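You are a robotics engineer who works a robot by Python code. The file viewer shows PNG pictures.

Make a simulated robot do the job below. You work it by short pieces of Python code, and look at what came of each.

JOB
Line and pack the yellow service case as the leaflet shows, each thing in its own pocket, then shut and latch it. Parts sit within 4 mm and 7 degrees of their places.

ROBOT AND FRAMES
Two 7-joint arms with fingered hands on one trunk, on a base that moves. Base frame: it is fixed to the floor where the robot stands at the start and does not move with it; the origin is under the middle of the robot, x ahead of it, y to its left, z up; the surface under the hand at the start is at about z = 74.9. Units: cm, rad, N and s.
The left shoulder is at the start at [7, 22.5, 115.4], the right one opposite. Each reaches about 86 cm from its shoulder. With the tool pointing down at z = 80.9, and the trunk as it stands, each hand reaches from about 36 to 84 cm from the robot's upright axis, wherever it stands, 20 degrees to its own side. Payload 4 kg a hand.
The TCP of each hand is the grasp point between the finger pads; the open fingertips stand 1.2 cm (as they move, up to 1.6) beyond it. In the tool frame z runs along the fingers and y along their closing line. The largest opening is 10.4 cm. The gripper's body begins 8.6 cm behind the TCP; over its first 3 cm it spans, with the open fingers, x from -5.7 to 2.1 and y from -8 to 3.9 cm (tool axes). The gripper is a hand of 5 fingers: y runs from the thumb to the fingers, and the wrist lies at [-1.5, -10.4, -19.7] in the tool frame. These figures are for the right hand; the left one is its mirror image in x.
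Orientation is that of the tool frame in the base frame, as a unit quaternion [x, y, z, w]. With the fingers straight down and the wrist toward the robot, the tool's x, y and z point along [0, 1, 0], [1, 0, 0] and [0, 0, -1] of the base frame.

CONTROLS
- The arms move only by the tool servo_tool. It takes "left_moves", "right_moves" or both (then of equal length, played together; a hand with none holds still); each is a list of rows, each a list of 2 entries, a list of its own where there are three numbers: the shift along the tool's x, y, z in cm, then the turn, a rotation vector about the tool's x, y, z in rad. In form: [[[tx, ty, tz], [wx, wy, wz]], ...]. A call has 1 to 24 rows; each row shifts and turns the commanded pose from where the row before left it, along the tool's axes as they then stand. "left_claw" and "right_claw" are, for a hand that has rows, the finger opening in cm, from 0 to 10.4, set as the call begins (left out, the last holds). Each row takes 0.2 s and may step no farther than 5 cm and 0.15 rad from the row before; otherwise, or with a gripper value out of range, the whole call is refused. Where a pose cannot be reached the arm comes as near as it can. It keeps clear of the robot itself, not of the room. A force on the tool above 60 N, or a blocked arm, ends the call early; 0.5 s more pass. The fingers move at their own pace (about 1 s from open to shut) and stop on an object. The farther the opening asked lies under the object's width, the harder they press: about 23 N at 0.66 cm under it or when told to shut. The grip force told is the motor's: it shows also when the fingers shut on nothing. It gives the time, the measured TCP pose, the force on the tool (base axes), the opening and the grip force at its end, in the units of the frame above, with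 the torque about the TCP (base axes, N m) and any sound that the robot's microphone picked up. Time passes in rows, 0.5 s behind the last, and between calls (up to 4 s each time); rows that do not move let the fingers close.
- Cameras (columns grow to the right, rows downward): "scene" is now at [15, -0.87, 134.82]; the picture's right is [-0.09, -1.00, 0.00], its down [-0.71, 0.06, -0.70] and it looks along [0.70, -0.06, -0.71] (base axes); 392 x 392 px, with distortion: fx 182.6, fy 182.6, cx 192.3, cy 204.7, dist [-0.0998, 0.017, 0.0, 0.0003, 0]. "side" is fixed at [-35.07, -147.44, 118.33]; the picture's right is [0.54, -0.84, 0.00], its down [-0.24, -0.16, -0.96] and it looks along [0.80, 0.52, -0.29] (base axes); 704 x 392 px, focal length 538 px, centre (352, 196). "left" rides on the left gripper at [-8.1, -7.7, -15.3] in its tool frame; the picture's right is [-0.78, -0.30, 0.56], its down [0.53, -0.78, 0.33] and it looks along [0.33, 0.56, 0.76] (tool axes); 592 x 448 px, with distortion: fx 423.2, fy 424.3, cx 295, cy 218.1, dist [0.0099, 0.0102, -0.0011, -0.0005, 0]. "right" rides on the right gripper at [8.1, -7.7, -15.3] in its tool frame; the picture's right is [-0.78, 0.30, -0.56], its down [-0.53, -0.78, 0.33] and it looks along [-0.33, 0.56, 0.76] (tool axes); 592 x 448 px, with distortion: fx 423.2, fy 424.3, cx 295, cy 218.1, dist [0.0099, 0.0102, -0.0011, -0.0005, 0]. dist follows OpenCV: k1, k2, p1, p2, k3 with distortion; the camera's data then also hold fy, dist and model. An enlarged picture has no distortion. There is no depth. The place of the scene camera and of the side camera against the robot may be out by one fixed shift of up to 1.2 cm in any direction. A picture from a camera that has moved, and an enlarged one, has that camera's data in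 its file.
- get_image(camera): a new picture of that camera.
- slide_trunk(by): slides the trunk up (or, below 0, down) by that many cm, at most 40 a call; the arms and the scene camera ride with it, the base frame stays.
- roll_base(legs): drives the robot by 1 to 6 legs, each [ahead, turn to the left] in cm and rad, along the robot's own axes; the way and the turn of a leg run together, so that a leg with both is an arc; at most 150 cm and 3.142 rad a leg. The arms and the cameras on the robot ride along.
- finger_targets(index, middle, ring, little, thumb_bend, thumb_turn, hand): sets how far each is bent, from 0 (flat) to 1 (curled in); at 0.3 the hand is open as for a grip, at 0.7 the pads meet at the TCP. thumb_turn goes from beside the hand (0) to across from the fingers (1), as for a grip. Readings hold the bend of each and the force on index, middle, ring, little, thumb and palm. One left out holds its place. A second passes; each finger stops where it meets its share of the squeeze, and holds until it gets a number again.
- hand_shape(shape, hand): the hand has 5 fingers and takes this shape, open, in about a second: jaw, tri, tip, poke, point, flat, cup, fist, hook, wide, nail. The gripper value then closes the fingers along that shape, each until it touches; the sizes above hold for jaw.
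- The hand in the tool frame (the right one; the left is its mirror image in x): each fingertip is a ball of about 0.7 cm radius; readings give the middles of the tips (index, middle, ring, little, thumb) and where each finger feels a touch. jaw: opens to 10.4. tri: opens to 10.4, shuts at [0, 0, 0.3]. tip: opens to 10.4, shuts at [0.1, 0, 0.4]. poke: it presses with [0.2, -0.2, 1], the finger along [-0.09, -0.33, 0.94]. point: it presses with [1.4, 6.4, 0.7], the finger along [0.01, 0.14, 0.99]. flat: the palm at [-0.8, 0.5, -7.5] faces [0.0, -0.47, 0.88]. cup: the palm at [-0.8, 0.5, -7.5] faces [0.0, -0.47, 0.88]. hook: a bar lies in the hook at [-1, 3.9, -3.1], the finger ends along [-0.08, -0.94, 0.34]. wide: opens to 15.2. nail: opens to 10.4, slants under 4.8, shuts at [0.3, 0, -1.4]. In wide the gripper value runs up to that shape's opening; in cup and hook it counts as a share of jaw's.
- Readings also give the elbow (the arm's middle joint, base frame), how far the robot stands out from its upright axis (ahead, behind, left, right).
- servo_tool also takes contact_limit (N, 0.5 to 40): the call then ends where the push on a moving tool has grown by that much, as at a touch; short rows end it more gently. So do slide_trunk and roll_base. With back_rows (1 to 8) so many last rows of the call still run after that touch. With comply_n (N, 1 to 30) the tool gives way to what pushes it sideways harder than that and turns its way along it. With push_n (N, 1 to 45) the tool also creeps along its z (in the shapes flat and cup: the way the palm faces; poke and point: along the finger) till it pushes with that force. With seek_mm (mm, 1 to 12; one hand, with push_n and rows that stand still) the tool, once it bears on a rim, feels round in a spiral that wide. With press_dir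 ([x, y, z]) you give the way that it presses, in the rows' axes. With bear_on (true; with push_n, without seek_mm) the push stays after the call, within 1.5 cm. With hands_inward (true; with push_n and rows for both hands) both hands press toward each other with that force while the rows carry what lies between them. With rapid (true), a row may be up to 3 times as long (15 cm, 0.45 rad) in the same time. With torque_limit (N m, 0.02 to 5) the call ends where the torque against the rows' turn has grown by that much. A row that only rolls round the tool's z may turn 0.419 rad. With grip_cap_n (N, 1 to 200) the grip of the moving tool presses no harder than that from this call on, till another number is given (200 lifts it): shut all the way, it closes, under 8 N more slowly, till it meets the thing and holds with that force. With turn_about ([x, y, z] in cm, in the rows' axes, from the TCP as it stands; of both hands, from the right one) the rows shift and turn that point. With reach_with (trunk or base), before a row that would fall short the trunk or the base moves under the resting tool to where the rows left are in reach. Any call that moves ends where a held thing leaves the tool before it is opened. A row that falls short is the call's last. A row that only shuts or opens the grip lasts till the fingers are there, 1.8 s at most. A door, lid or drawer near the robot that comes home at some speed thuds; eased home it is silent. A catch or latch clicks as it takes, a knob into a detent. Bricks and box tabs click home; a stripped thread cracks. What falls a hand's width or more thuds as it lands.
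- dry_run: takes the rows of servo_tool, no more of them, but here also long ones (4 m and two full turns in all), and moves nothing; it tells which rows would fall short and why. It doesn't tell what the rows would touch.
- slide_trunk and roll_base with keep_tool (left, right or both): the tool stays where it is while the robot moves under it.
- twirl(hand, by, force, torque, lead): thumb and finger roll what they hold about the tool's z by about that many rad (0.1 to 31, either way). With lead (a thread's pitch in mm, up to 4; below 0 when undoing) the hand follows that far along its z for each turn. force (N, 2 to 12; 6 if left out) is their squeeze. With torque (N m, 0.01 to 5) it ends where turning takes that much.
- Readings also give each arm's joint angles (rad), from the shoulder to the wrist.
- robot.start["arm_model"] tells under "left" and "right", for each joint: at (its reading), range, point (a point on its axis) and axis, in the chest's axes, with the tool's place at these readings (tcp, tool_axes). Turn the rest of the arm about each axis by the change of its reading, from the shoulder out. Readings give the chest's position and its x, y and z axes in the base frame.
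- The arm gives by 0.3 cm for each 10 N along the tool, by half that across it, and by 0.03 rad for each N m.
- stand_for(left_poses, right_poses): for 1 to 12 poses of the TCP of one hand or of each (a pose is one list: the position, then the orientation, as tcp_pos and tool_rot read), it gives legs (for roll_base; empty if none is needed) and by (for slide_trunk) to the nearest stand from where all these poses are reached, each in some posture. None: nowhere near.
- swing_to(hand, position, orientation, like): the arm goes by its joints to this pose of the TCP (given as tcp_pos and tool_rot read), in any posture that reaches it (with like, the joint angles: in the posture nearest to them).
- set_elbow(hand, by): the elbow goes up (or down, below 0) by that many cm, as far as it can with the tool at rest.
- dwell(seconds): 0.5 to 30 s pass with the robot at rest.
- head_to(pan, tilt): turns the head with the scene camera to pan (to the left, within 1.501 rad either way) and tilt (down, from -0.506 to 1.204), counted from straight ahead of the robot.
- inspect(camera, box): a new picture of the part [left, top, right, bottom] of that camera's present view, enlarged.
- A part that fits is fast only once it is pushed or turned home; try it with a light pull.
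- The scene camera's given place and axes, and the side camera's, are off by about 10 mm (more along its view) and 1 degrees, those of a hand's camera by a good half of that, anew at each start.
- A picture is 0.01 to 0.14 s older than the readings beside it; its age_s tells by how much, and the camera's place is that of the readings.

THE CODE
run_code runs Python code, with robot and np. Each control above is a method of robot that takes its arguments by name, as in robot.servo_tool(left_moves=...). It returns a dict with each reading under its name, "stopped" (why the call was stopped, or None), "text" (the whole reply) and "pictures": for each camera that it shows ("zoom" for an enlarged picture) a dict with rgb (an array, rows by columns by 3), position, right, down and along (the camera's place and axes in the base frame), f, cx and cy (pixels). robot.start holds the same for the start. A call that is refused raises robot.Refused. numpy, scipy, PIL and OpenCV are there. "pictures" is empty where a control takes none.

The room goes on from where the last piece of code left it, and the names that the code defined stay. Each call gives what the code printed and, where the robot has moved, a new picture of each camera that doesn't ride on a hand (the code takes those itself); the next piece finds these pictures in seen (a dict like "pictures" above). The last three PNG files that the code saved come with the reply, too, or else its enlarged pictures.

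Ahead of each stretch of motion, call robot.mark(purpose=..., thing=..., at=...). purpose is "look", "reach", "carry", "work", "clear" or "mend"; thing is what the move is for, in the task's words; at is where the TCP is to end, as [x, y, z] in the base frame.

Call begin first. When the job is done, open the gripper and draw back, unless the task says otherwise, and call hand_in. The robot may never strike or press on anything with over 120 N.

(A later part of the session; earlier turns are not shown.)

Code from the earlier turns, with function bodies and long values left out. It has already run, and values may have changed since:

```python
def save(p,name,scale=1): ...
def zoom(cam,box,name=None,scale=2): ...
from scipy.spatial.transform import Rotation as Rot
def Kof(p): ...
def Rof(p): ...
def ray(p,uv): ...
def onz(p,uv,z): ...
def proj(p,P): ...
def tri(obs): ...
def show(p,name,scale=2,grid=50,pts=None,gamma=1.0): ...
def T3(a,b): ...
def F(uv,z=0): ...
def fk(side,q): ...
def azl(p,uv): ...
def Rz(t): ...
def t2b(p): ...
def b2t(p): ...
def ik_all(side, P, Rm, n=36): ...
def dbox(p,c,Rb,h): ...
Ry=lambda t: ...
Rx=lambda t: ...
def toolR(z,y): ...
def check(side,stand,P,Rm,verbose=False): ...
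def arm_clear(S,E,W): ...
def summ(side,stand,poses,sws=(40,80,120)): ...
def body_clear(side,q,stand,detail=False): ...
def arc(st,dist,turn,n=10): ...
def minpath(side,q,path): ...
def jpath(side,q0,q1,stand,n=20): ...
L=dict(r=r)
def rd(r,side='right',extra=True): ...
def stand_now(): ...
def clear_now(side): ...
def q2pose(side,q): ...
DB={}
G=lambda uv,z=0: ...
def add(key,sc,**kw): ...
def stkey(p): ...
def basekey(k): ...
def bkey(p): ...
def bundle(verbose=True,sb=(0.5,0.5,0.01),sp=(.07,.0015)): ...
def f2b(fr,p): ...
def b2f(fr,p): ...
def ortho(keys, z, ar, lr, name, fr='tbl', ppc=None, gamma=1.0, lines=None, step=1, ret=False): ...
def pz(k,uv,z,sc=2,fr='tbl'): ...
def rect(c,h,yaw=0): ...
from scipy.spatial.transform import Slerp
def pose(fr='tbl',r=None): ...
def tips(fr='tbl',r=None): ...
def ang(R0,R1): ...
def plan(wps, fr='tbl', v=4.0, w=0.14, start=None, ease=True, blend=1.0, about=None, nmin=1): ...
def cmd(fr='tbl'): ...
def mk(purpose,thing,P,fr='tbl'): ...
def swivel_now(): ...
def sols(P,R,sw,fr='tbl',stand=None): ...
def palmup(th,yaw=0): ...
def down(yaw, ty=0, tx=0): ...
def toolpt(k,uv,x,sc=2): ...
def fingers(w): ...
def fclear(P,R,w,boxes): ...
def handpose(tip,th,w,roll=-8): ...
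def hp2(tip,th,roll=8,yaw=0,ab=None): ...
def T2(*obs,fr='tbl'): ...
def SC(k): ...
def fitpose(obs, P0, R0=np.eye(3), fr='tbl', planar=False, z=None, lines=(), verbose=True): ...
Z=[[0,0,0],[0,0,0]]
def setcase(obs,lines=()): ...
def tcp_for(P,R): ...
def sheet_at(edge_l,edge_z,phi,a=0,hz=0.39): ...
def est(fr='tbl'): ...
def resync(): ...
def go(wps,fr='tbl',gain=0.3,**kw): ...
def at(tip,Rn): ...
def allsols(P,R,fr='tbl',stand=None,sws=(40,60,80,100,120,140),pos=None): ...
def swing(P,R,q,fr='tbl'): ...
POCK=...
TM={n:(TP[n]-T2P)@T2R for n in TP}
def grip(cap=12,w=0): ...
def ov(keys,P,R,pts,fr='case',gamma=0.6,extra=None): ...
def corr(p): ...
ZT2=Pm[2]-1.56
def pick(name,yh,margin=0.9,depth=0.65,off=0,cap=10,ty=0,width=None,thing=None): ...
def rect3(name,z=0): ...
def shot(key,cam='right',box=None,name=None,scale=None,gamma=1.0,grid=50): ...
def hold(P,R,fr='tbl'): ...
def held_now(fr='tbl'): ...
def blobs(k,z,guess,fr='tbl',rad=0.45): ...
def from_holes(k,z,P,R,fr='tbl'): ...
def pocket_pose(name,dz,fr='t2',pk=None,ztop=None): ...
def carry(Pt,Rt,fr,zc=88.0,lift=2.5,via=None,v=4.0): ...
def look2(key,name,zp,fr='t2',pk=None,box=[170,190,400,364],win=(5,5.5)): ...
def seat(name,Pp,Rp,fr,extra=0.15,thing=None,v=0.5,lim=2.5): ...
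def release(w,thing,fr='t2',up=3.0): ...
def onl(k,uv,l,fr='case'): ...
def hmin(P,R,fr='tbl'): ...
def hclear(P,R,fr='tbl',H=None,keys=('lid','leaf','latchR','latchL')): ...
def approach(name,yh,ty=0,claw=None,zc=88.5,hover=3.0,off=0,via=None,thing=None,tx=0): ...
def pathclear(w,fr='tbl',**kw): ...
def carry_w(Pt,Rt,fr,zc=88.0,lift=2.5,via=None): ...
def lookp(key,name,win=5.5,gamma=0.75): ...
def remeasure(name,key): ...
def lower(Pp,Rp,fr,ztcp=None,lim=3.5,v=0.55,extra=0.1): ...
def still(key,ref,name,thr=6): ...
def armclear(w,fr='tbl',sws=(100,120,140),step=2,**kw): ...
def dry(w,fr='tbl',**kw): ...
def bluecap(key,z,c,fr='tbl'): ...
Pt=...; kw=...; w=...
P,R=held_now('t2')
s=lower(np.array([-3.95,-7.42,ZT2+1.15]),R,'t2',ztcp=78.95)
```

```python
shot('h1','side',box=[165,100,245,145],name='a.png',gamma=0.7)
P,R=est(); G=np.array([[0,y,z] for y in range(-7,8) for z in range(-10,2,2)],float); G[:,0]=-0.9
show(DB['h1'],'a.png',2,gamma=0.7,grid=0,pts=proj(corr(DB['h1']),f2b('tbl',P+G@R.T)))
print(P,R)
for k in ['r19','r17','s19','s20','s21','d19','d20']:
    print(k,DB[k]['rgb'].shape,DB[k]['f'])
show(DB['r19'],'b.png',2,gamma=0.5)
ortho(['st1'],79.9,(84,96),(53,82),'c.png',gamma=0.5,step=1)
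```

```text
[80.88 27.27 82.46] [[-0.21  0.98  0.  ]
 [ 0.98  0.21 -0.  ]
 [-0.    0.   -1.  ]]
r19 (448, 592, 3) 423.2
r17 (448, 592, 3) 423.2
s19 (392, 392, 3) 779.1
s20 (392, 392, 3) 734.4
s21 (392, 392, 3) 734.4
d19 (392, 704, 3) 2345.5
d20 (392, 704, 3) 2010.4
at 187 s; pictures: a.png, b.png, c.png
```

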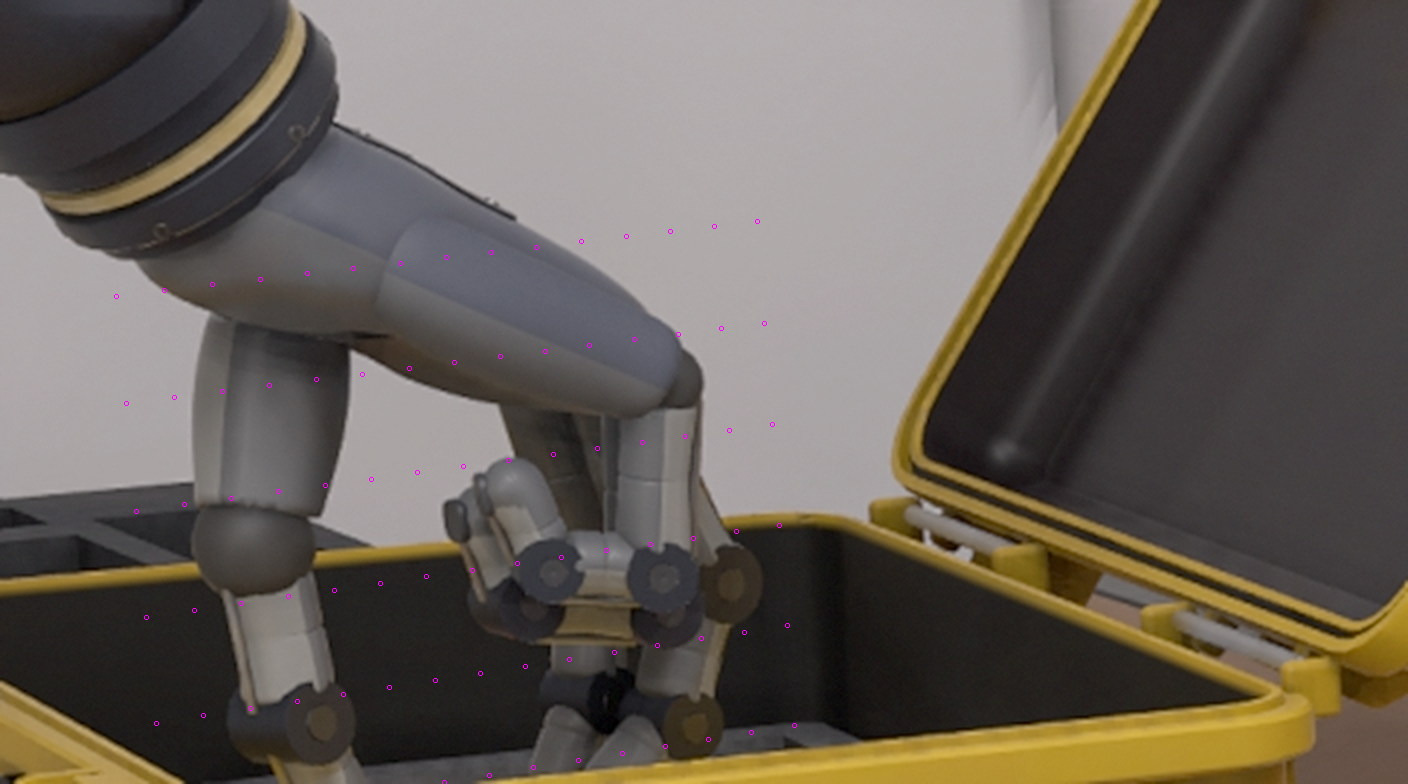

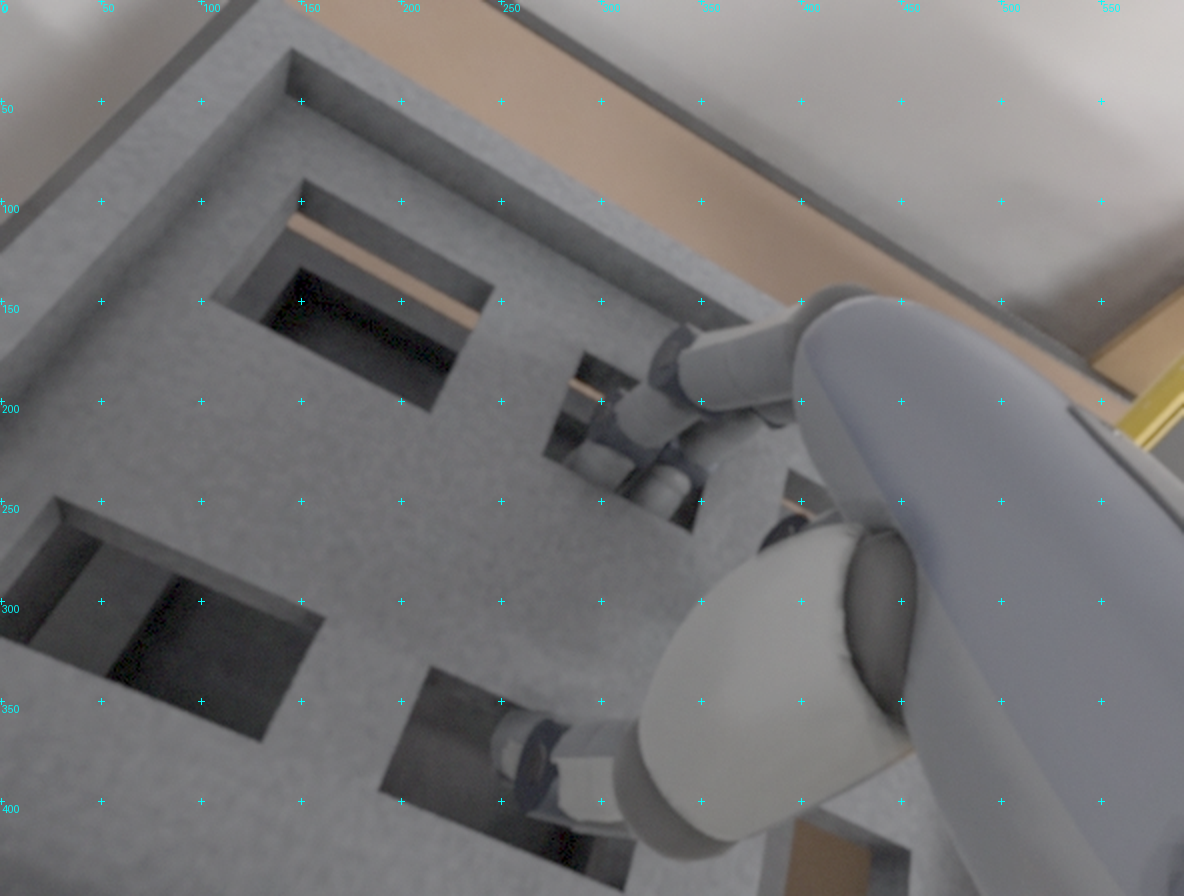

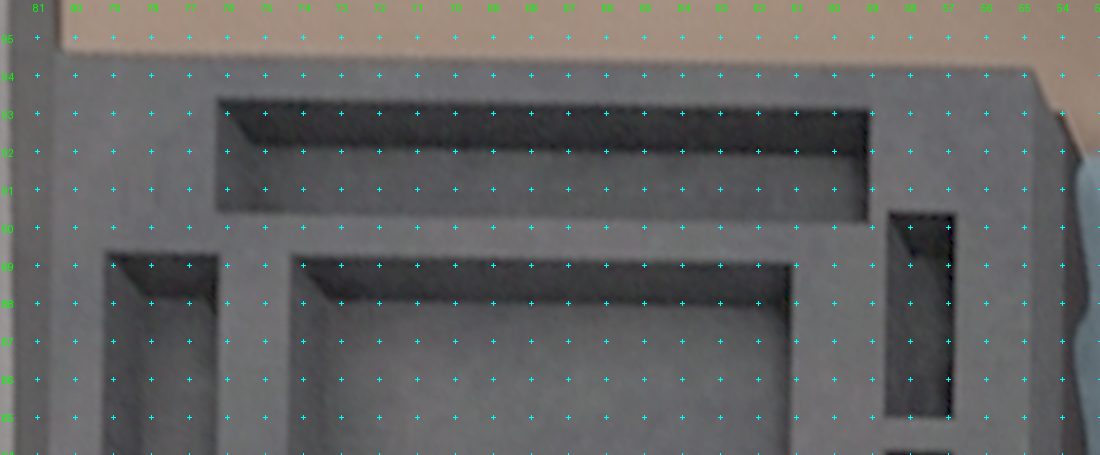

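```python
G=np.array([89.7,67.7,79.8])
for dz in (0,-4,-8,-12):
  s=list(stand_now()); s[3]+=dz
  for ty in (8,12,16,20):
    d,res=check('right',tuple(s),G,down(-0.8,ty)); 
    print(dz,ty,round(d,1),[(sw,c,round(float(q[6]),1)) for sw,c,q,mg in res if sw in(80,100,120,140,160) and q[5]<0])
print(stand_now())
for dz in (0,-6):
  s=list(stand_now()); s[3]+=dz
  for Pq in ([89.7,67.7,87],[90,52,88],[90.5,33.5,87],[90.5,33.5,81]):
    d,res=check('right',tuple(s),np.array(Pq,float),down(-2,14)); print(dz,Pq,round(d,1),[(sw,c,round(float(q[6]),1)) for sw,c,q,mg in res if sw in(80,100,120,140,160) and q[5]<0])
print(TM)
```

```text
0 8 66.0 []
0 12 65.2 []
0 16 64.4 []
0 20 63.8 []
-4 8 64.5 []
-4 12 63.6 [(80, 2.3, 1.5), (100, 3.3, 1.6), (120, 4.0, 1.7), (140, 4.3, 1.7)]
-4 16 62.8 [(80, 2.6, 1.6), (100, 4.2, 1.7), (120, 5.1, 1.8), (140, 5.5, 1.9)]
-4 20 62.1 [(80, 2.5, 1.7), (100, 4.6, 1.9), (120, 5.7, 2.0), (140, 6.0, 2.0)]
-8 8 63.1 [(80, 1.1, 1.5), (100, 3.0, 1.6), (120, 4.0, 1.6), (140, 4.5, 1.6)]
-8 12 62.2 [(80, 1.2, 1.6), (100, 3.6, 1.7), (120, 5.1, 1.7), (140, 5.6, 1.8)]
-8 16 61.4 [(80, 1.1, 1.7), (100, 3.9, 1.8), (120, 5.8, 1.9), (140, 6.3, 1.9)]
-8 20 60.6 [(80, 1.0, 1.7), (100, 4.0, 1.9), (120, 6.3, 2.0), (140, 6.6, 2.1)]
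-12 8 62.0 [(80, -0.6, 1.5), (100, 1.8, 1.6), (120, 3.9, 1.7), (140, 5.1, 1.7)]
-12 12 61.1 [(80, -0.7, 1.6), (100, 2.1, 1.7), (120, 4.5, 1.8), (140, 5.9, 1.8)]
-12 16 60.2 [(80, -0.8, 1.7), (100, 2.2, 1.8), (120, 4.9, 1.9), (140, 6.5, 1.9)]
-12 20 59.3 [(80, -0.8, 1.7), (100, 2.2, 1.9), (120, 5.0, 2.0), (140, 6.8, 2.1)]
(19.58259508092199, 18.272013296203838, 66.40983793723925, 126.44)
0 [89.7, 67.7, 87] 62.1 [(80, 8.0, 1.6), (100, 9.5, 1.7), (120, 10.3, 1.8), (140, 10.5, 1.9)]
0 [90, 52, 88] 51.4 [(80, 10.3, 1.7), (100, 12.5, 2.0), (120, 12.5, 2.2)]
0 [90.5, 33.5, 87] 43.9 [(80, 12.0, 1.6), (100, 12.6, 1.9), (120, 12.7, 2.2), (140, 12.7, 2.5)]
0 [90.5, 33.5, 81] 47.1 [(80, 10.7, 1.6), (100, 11.3, 1.9), (120, 11.7, 2.2)]
-6 [89.7, 67.7, 87] 60.4 [(80, 5.5, 1.6), (100, 8.6, 1.8), (120, 10.5, 1.8), (140, 10.7, 1.9)]
-6 [90, 52, 88] 49.4 [(80, 9.7, 1.7), (100, 12.4, 1.9), (120, 12.5, 2.1), (140, 12.5, 2.3), (160, 12.5, 2.5)]
-6 [90.5, 33.5, 87] 41.4 [(80, 12.0, 1.5), (100, 12.6, 1.8), (100, 12.6, 1.8), (120, 12.7, 2.1), (140, 12.7, 2.4), (160, 12.7, 2.9)]
-6 [90.5, 33.5, 81] 43.9 [(80, 11.0, 1.6), (100, 11.4, 1.9), (120, 11.7, 2.2), (140, 11.7, 2.5)]
{'tBL': array([ 9.87, 12.86, -0.  ]), 'tFL': array([-9.84, 12.85, -0.  ]), 'tFR': array([ -9.85, -12.85,   0.  ]), 'tBR': array([  9.8 , -12.88,  -0.  ]), 'tiBL': array([ 8.69, 11.64, -0.  ]), 'tiBR': array([  8.66, -11.65,  -0.  ]), 'wBL': array([ 6.67, 10.12, -1.56]), 'wBR': array([ 6.67,  4.88, -1.56]), 'wFL': array([ 2.44, 10.12, -1.56]), 'wFR': array([ 2.44,  4.9 , -1.56]), 'bBL': array([ 6.28,  2.16, -1.56]), 'bBR': array([ 6.28, -2.06, -1.56]), 'bFL': array([ 2.86,  2.14, -1.56]), 'bFR': array([ 2.86, -2.09, -1.56]), 'gBL': array([ 6.19, -4.31, -1.56]), 'gFL': array([ 2.98, -4.33, -1.56]), 'gBR': array([  6.16, -10.55,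  -1.56]), 'gFR': array([  3.06, -10.56,  -1.56]), 'o1BL': array([-2.68, 10.1 , -1.56]), 'o1BR': array([-2.69,  4.86, -1.56]), 'o2BL': array([-2.68,  2.64, -1.56]), 'o2BR': array([-2.68, -2.61, -1.56]), 'rBL': array([-2.04, -5.64, -1.56]), 'rBR': array([-2.  , -9.37, -1.56]), 'o1FL': array([-5.16, 10.11, -1.56]), 'o1FR': array([-5.14,  4.86, -1.56]), 'o2FL': array([-5.14,  2.64, -1.56]), 'o2FR': array([-5.15, -2.62, -1.56])}
at 187 s; pictures: none, as the robot has not moved
```

```python
Rg=down(-0.8,14); P,R=est(); sl=Slerp([0,1],Rot.from_matrix([R,Rg]))
w=[(P+[0.7,0.5,5.5],R),([86,48,91.5],sl(0.6).as_matrix()),([89.7,67.6,91.5],Rg)]; kw=dict(v=[2.5,4.2,4.2],blend=1.0); print(pathclear(w,**kw))
mk('reach','upper tray',[89.7,67.7,79.8]); go(w,**kw); print(swivel_now())
r=rd(robot.hand_shape(shape='tip',hand='right'),extra=False)
shot('u1',name='a.png',gamma=0.5)
z0=L['r']['chest position'][2]; r=rd(robot.slide_trunk(by=-7)); dz=r['chest position'][2]-z0; print(dz,swivel_now())
Pm,Rm=pose(); L['est']=((L['est'][0]+[0,0,dz]+t2b(Pm))/2,L['est'][1]); print(est()[0],Pm)
shot('u2',name='b.png',gamma=0.5)
ortho(['u2'],79.9,(82,98),(58,82),'c.png',gamma=0.5,step=1)
```

```text
(13, {'lid': (9.9, 1), 'leaf': (5.0, 6), 'latchR': (22.6, 5), 'latchL': (19.4, 5)})
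t 190.4 stop None | tcp [107.01  34.11  91.66] tbl [89.6  67.72 91.66] F [-0.4, -0.7, -0.1] T [-0.02, -0.04, -0.03] w 4.13 gf 0.1
   q [1.225, 0.616, -1.389, 0.777, 0.728, -1.059, 1.656] elb [ 69.51  32.98 117.27] chest [24.48, 10.69, 126.53] ff [0.0, 0.1, 0.0, 0.0, 0.0, 0.1] clear {'stack': (24.0, 7.5)}
   rows 13 tbl [89.6  67.72 91.66] err [-0.1   0.12  0.16] rot err [-0.01  0.2  -0.12]
(85.20424000958762, 60.747067068651795)
t 191.3 stop None | tcp [106.99  34.12  91.62] tbl [89.58 67.72 91.62] F [0.0, -0.4, -0.3] T [0.0, 0.0, -0.02] w 9.9 gf 0.1
t 192.7 stop None | tcp [106.93  34.07  84.82] tbl [89.54 67.65 84.82] F [0.2, 0.4, -0.3] T [-0.01, -0.01, 0.03] w 9.86 gf 0.0
   q [1.23, 0.623, -1.4, 0.787, 0.731, -1.063, 1.663] elb [ 69.62  32.69 110.43] chest [24.41, 10.72, 119.5] ff [0.0, 0.0, 0.1, 0.1, 0.0, 0.0] clear {'leaf': (4.9, 14.5), 'table': (25.1, 8.6), 'stack': (17.1, 0.6)}
-7.030000000000001 (85.76956558699145, 60.64369221103283)
[89.61 67.64 84.67] [89.54 67.65 84.82]
at 193 s; pictures: scene, side, a.png, b.png, c.png
```

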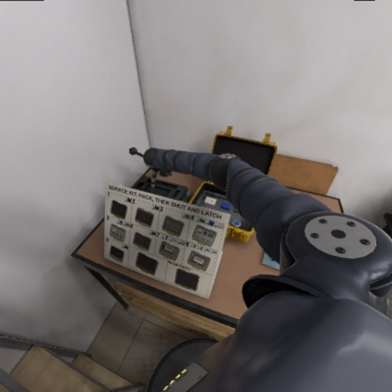

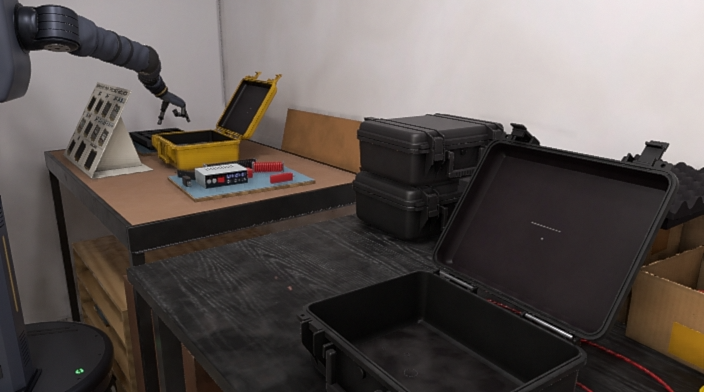

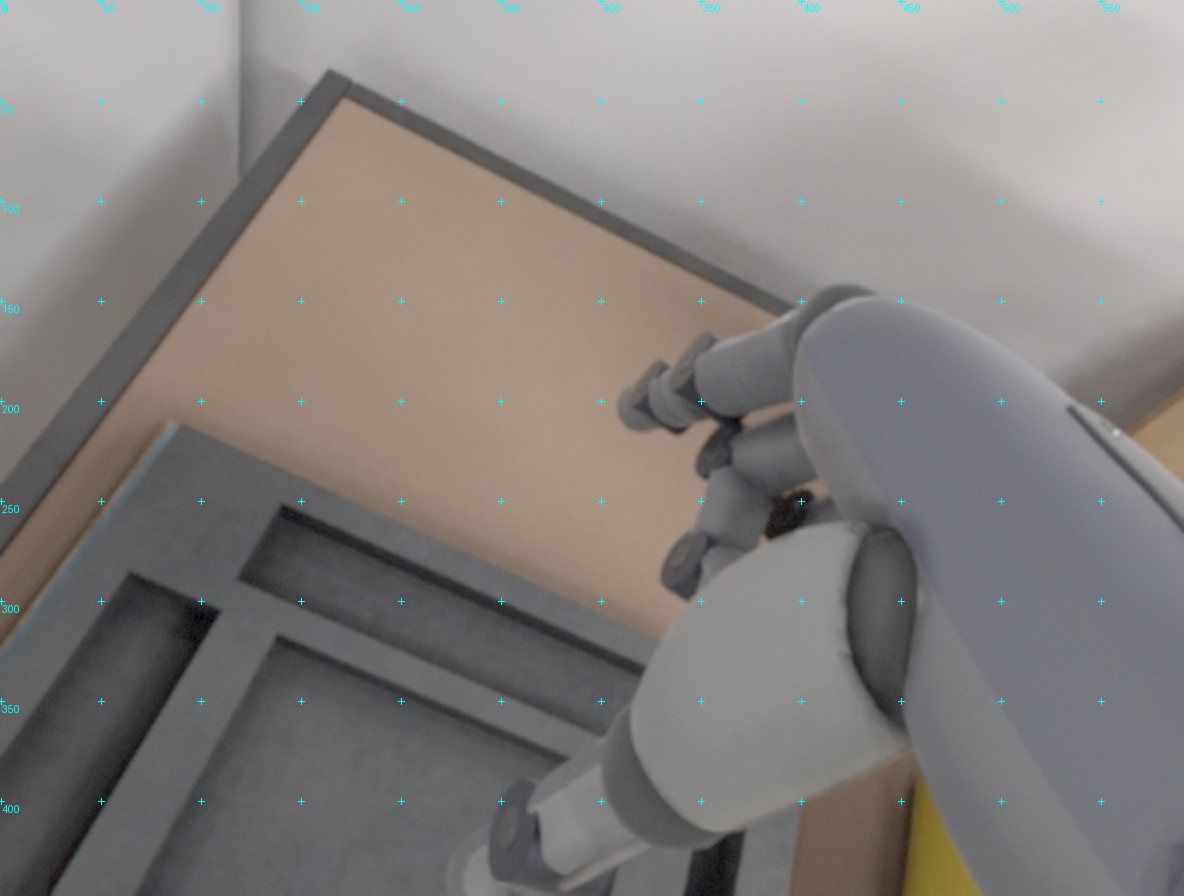

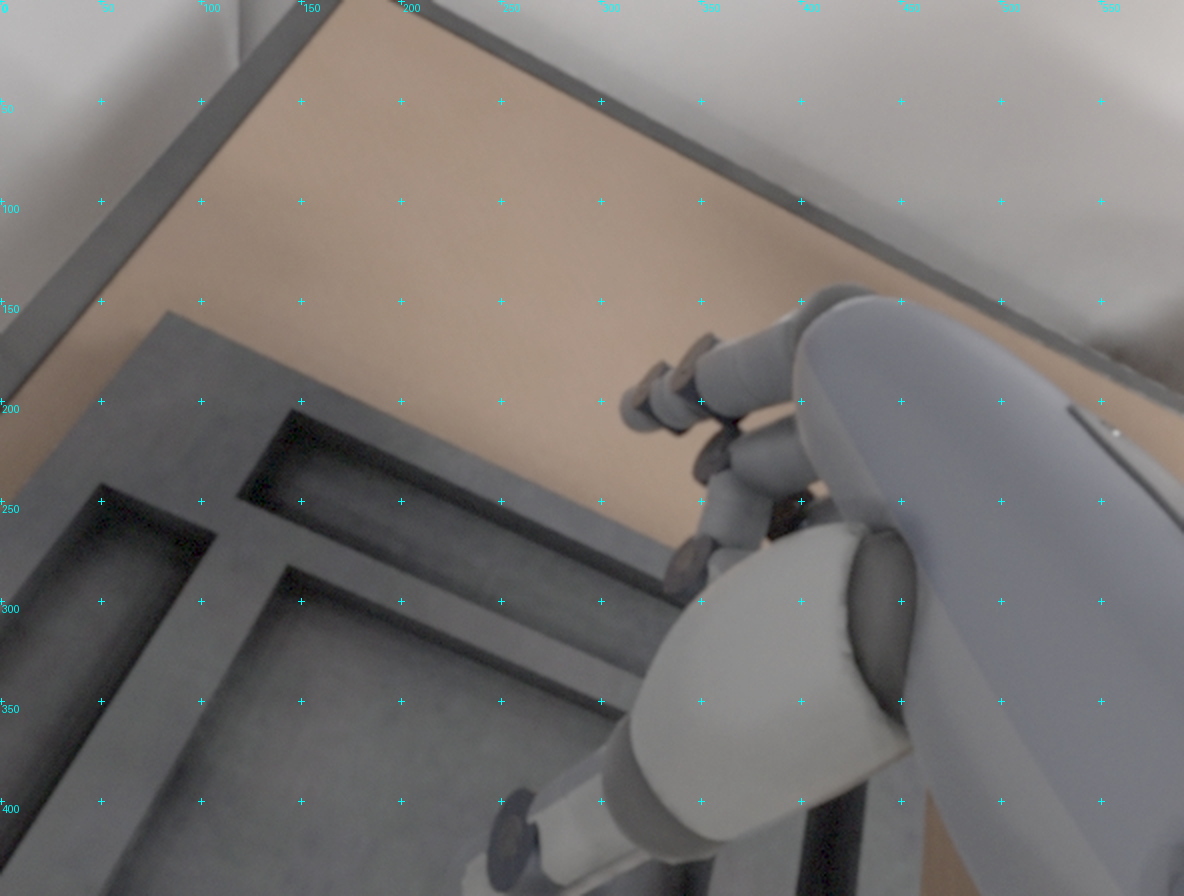

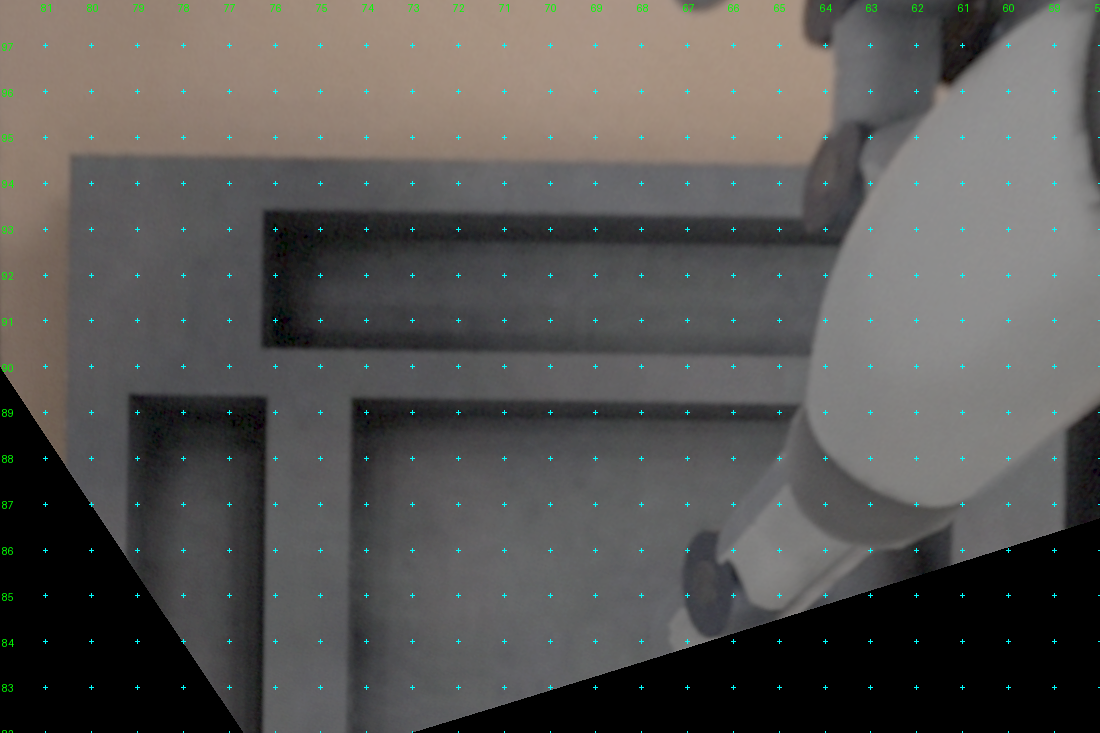

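```python
ob={'oBL':[('u1',(178,425)),('u2',(169,310)),('st1',(283,273))],'fBL':[('u1',(281,503)),('u2',(291,408)),('st1',(349,311))],'fFL':[('u1',(236,579)),('u2',(235,496)),('st1',(313,353))],
'lBL':[('u1',(130,571)),('u2',(101,483)),('st1',(240,353))],'lBR':[('u1',(221,609)),('u2',(216,535)),('st1',(299,370))],'pBL':[('u1',(275,633)),('u2',(286,564)),('st1',(342,382))]}
UP={}
for k,o in ob.items(): X,e=T2(*o); UP[k]=X; print(k,X,e)
zt=np.mean([X[2] for X in UP.values()]); print(zt)
for k,uv in {'oBR':(818,420),'fBR':(711,411),'pBR':(623,462),'u1BL':(696,457),'u1BR':(736,468),'u1FL':(637,547),'u1FR':(679,557),'u2BL':(626,564),'u2BR':(668,574)}.items(): UP[k]=pz('st1',uv,zt,2.5)
d=UP['oBL']-UP['oBR']; yaw=np.arctan2(d[1],d[0])-np.pi/2; Ru=Rz(yaw); Pu=(UP['oBL']+UP['oBR'])/2-Ru@[9.85,0,0]; print(Pu,np.degrees(yaw),np.linalg.norm(d))
UM={k:np.round(Ru.T@(X-Pu),2)*[1,1,0] for k,X in UP.items()}; print(UM)
r=rd(robot.set_elbow(hand='right',by=7)); print(swivel_now())
```

```text
oBL [94.8  80.52 79.68] [0.07, 0.04, 0.1]
fBL [93.5  76.27 79.85] [0.08, 0.05, 0.03]
fFL [90.5  76.29 79.89] [0.07, 0.06, 0.01]
lBL [89.48 79.21 79.83] [0.09, 0.06, 0.04]
lBR [89.38 76.23 79.9 ] [0.13, 0.08, 0.08]
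pBL [89.44 74.37 79.72] [0.04, 0.08, 0.04]
79.81345101363515
[84.69 67.87 79.75] -1.1853202241041814 25.708358928236482
{'oBL': array([ 9.85, 12.85, -0.  ]), 'fBL': array([8.63, 8.58, 0.  ]), 'fFL': array([5.63, 8.54, 0.  ]), 'lBL': array([ 4.55, 11.43,  0.  ]), 'lBR': array([4.52, 8.45, 0.  ]), 'pBL': array([ 4.62,  6.59, -0.  ]), 'oBR': array([  9.85, -12.85,   0.  ]), 'fBR': array([ 8.71, -8.55,  0.  ]), 'pBR': array([ 4.63, -6.55,  0.  ]), 'u1BL': array([ 5.99, -9.15,  0.  ]), 'u1BR': array([  6.02, -10.92,   0.  ]), 'u1FL': array([ 0.56, -9.19,  0.  ]), 'u1FR': array([  0.68, -10.94,   0.  ]), 'u2BL': array([-0.42, -9.2 ,  0.  ]), 'u2BR': array([ -0.29, -10.94,   0.  ])}
t 194.2 stop None | tcp [106.96  34.08  84.62] tbl [89.57 67.67 84.62] F [0.0, -0.5, 0.3] T [-0.01, -0.01, -0.01] w 9.86 gf 0.0
   q [1.524, 0.559, -2.218, 0.784, 1.271, -0.831, 1.843] elb [ 69.5   35.48 117.07] chest [24.42, 10.76, 119.68] ff [0.0, 0.0, 0.0, 0.0, 0.1, 0.0] clear {'leaf': (9.1, 14.4), 'table': (25.1, 8.6), 'stack': (17.1, 0.6)}
(125.75216617524971, 60.67497299865618)
at 194 s; pictures: scene, side
```

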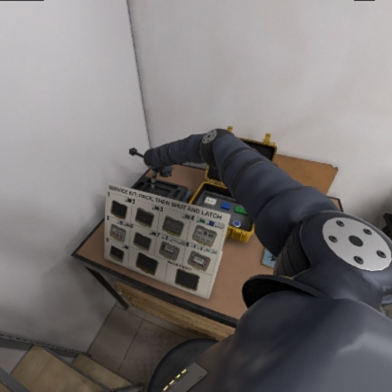

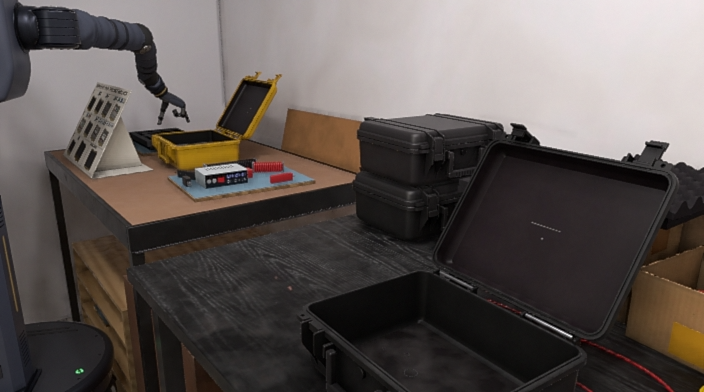

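```python
Rg=down(-0.9,14); Pg=np.array([89.78,67.55,79.9])-Rg@[0,0,0.33]; Pg[2]=79.55
mk('reach','upper tray',Pg)
r=go([(Pg+[0,0,2.6],Rg),(Pg+[0,0,0.9],Rg),(Pg,Rg)],claw=2.0,v=[0.9,0.8,0.3],contact_limit=3,blend=0.5); print(tips(),r['right_finger forces'],r.get('right_touch'))
shot('u3',box=[170,190,400,364],name='a.png',gamma=0.5); ortho(['u3'],79.85,(85,95),(62,73),'c.png',gamma=0.5,step=1); shot('u3d','side',box=[140,100,210,140],name='b.png',gamma=0.6)
```

```text
t 197.2 stop stopped in row 9 (right hand): the force on the tool changed by as much as was asked; the commanded pose now lies on the row's line, as far along as the tool got | tcp [107.09  33.92  79.98] tbl [89.74 67.57 79.98] F [1.2, 0.0, 0.5] T [0.04, 0.0, 0.04] w 2.28 gf 0.0
   q [1.379, 0.508, -2.121, 0.628, 1.232, -0.778, 1.803] elb [ 68.    36.56 112.9 ] chest [24.43, 10.73, 119.67] ff [0.1, 0.0, 0.0, 0.0, 0.0, 0.0] clear {'leaf': (5.7, 15.5), 'table': (20.4, 3.9), 'stack': (12.4, -4.1)}
   rows 9 tbl [89.74 67.57 79.98] err [-0.04  0.1   0.43] rot err [-0.1   0.26 -0.01]
[[91.45 67.57 79.68]
 [89.34 65.61 84.33]
 [88.97 63.84 84.69]
 [88.81 62.49 85.07]
 [87.98 67.69 79.71]] [0.1, 0.0, 0.0, 0.0, 0.0, 0.0] None
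at 197 s; pictures: scene, side, a.png, c.png, b.png
```

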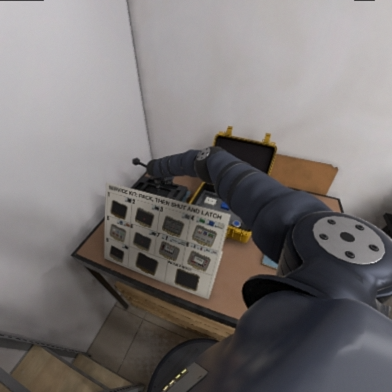

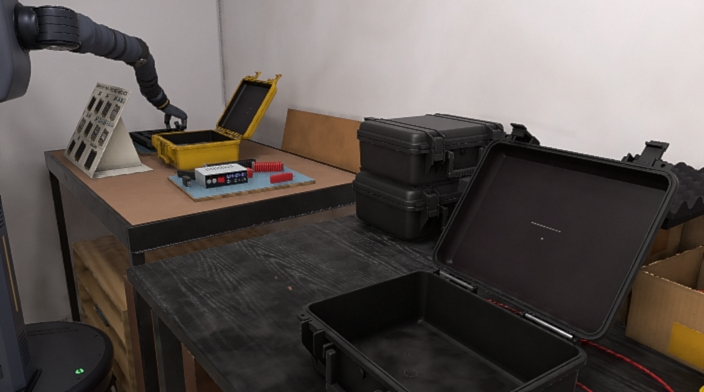

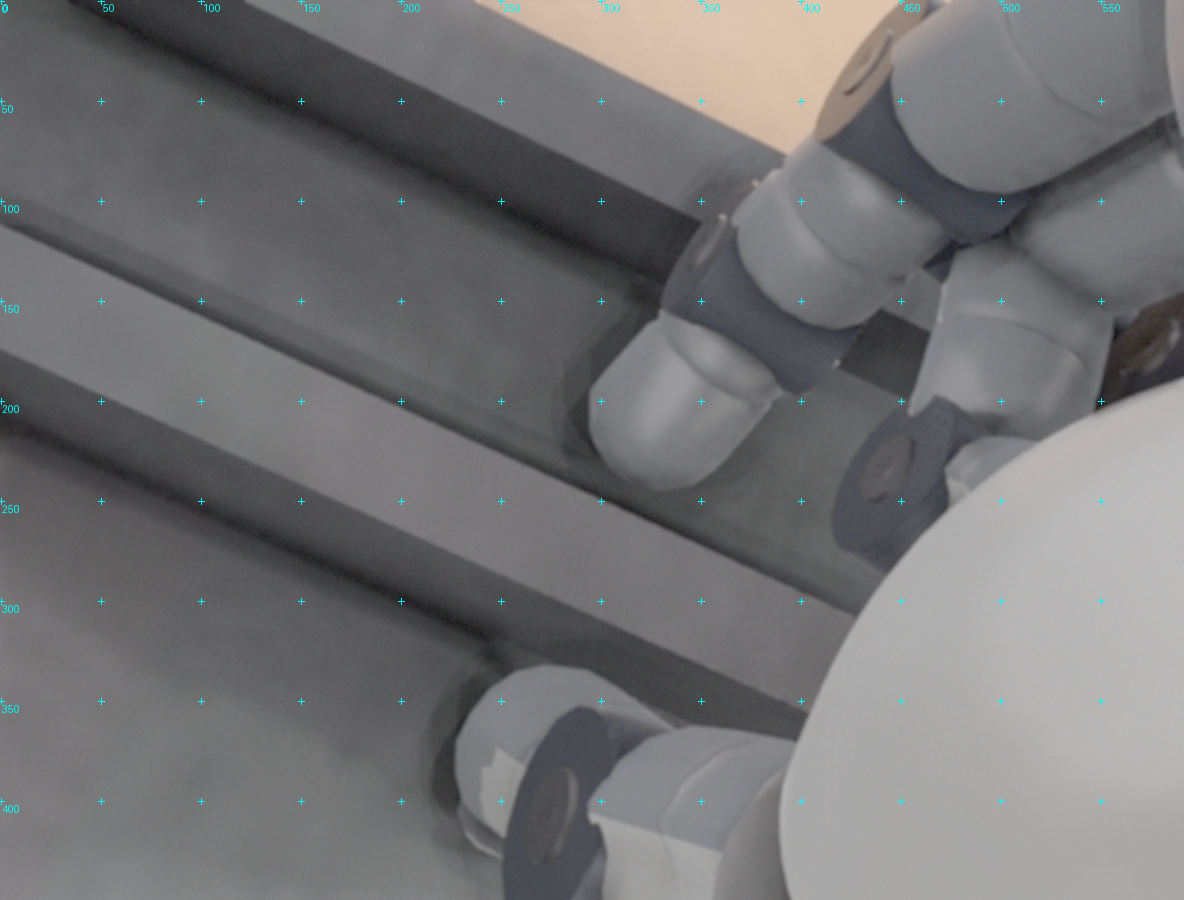

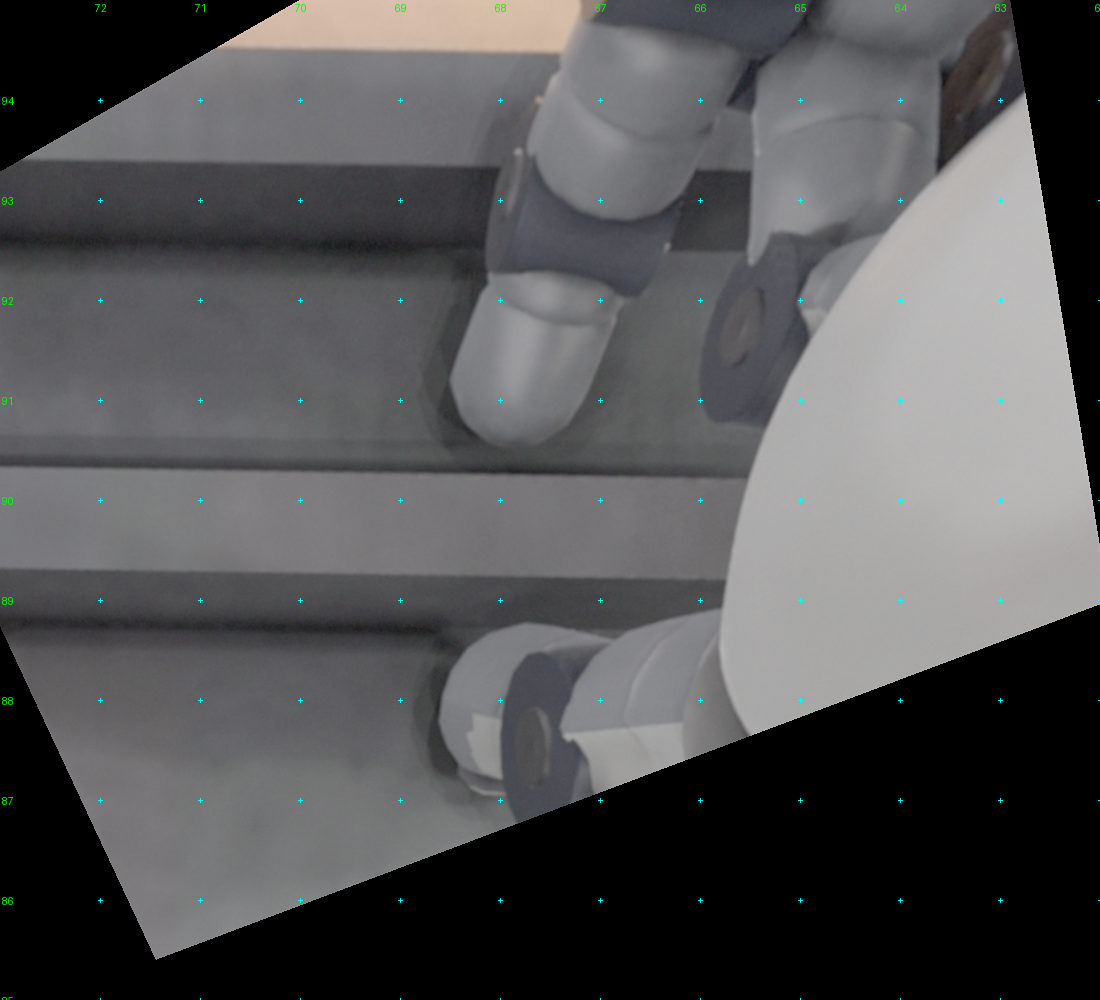

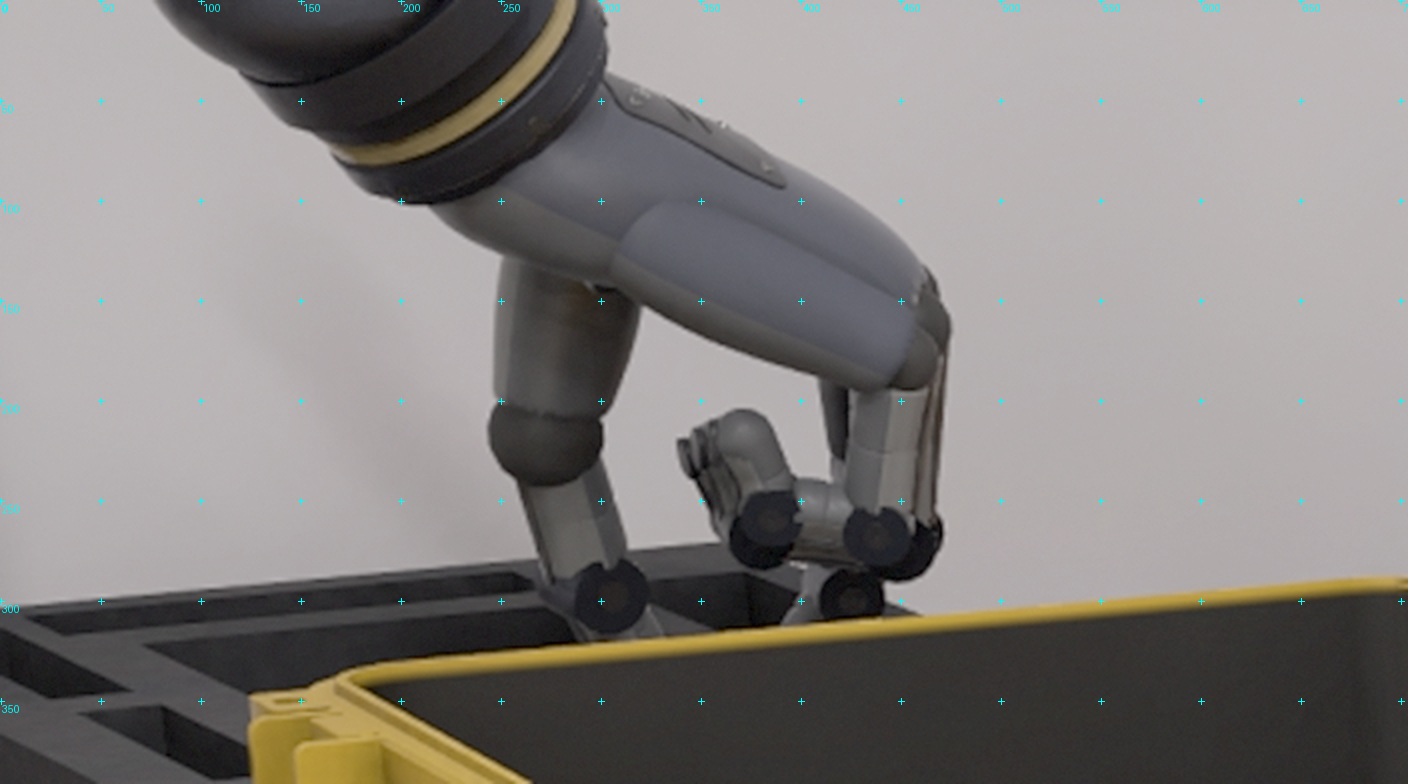

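```python
P,R=est(); dn=(R.T@[0,0,-1.]).tolist(); mk('reach','upper tray',[89.78,67.55,79.7])
r=rd(robot.servo_tool(right_moves=[Z]*3,push_n=5,press_dir=dn),extra=False); print(tips()[[0,4]],r['right_finger forces'])
r=rd(robot.servo_tool(right_moves=[Z]*5,right_claw=0,grip_cap_n=14,push_n=3,press_dir=dn)); print(tips()[[0,4]],r['right_fingertips']); resync()
shot('u4',box=[170,190,400,364],name='a.png',gamma=0.5); ortho(['u4'],79.85,(85,95),(62,73),'c.png',gamma=0.5,step=1)
```

```text
t 198.3 stop None | tcp [107.    33.87  79.78] tbl [89.67 67.49 79.78] F [0.0, -0.8, 3.9] T [0.04, 0.07, 0.01] w 1.84 gf 0.1
   right_touch [None, None, None, None, [-0.54, -1.46, 1.12]]
[[90.92 67.64 79.52]
 [88.28 67.65 79.62]] [0.3, 0.1, 0.0, 0.0, 3.8, 0.0]
t 199.8 stop None | tcp [107.01  33.94  79.87] tbl [89.66 67.56 79.87] F [0.4, -0.1, 2.4] T [-0.02, 0.02, 0.02] w 1.21 gf 8.1
   q [1.375, 0.506, -2.117, 0.625, 1.23, -0.778, 1.803] elb [ 67.8   36.37 112.8 ] chest [24.38, 10.82, 119.66] ff [5.4, 0.1, 0.0, 0.0, 7.5, 0.1] clear {'leaf': (5.5, 15.4), 'table': (20.3, 3.8), 'stack': (12.3, -4.2)}
   right_touch [[0.04, 0.77, 0.49], None, None, None, [-0.1, -0.39, 0.38]]
[[90.97 67.69 79.58]
 [88.76 67.64 79.75]] [[0.08, 1.31, 0.31], [-0.89, -0.37, -5.18], [-2.45, -0.74, -6.11], [-3.62, -0.71, -6.71], [0.04, -0.9, 0.14]]
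at 200 s; pictures: scene, side, a.png, c.png
```

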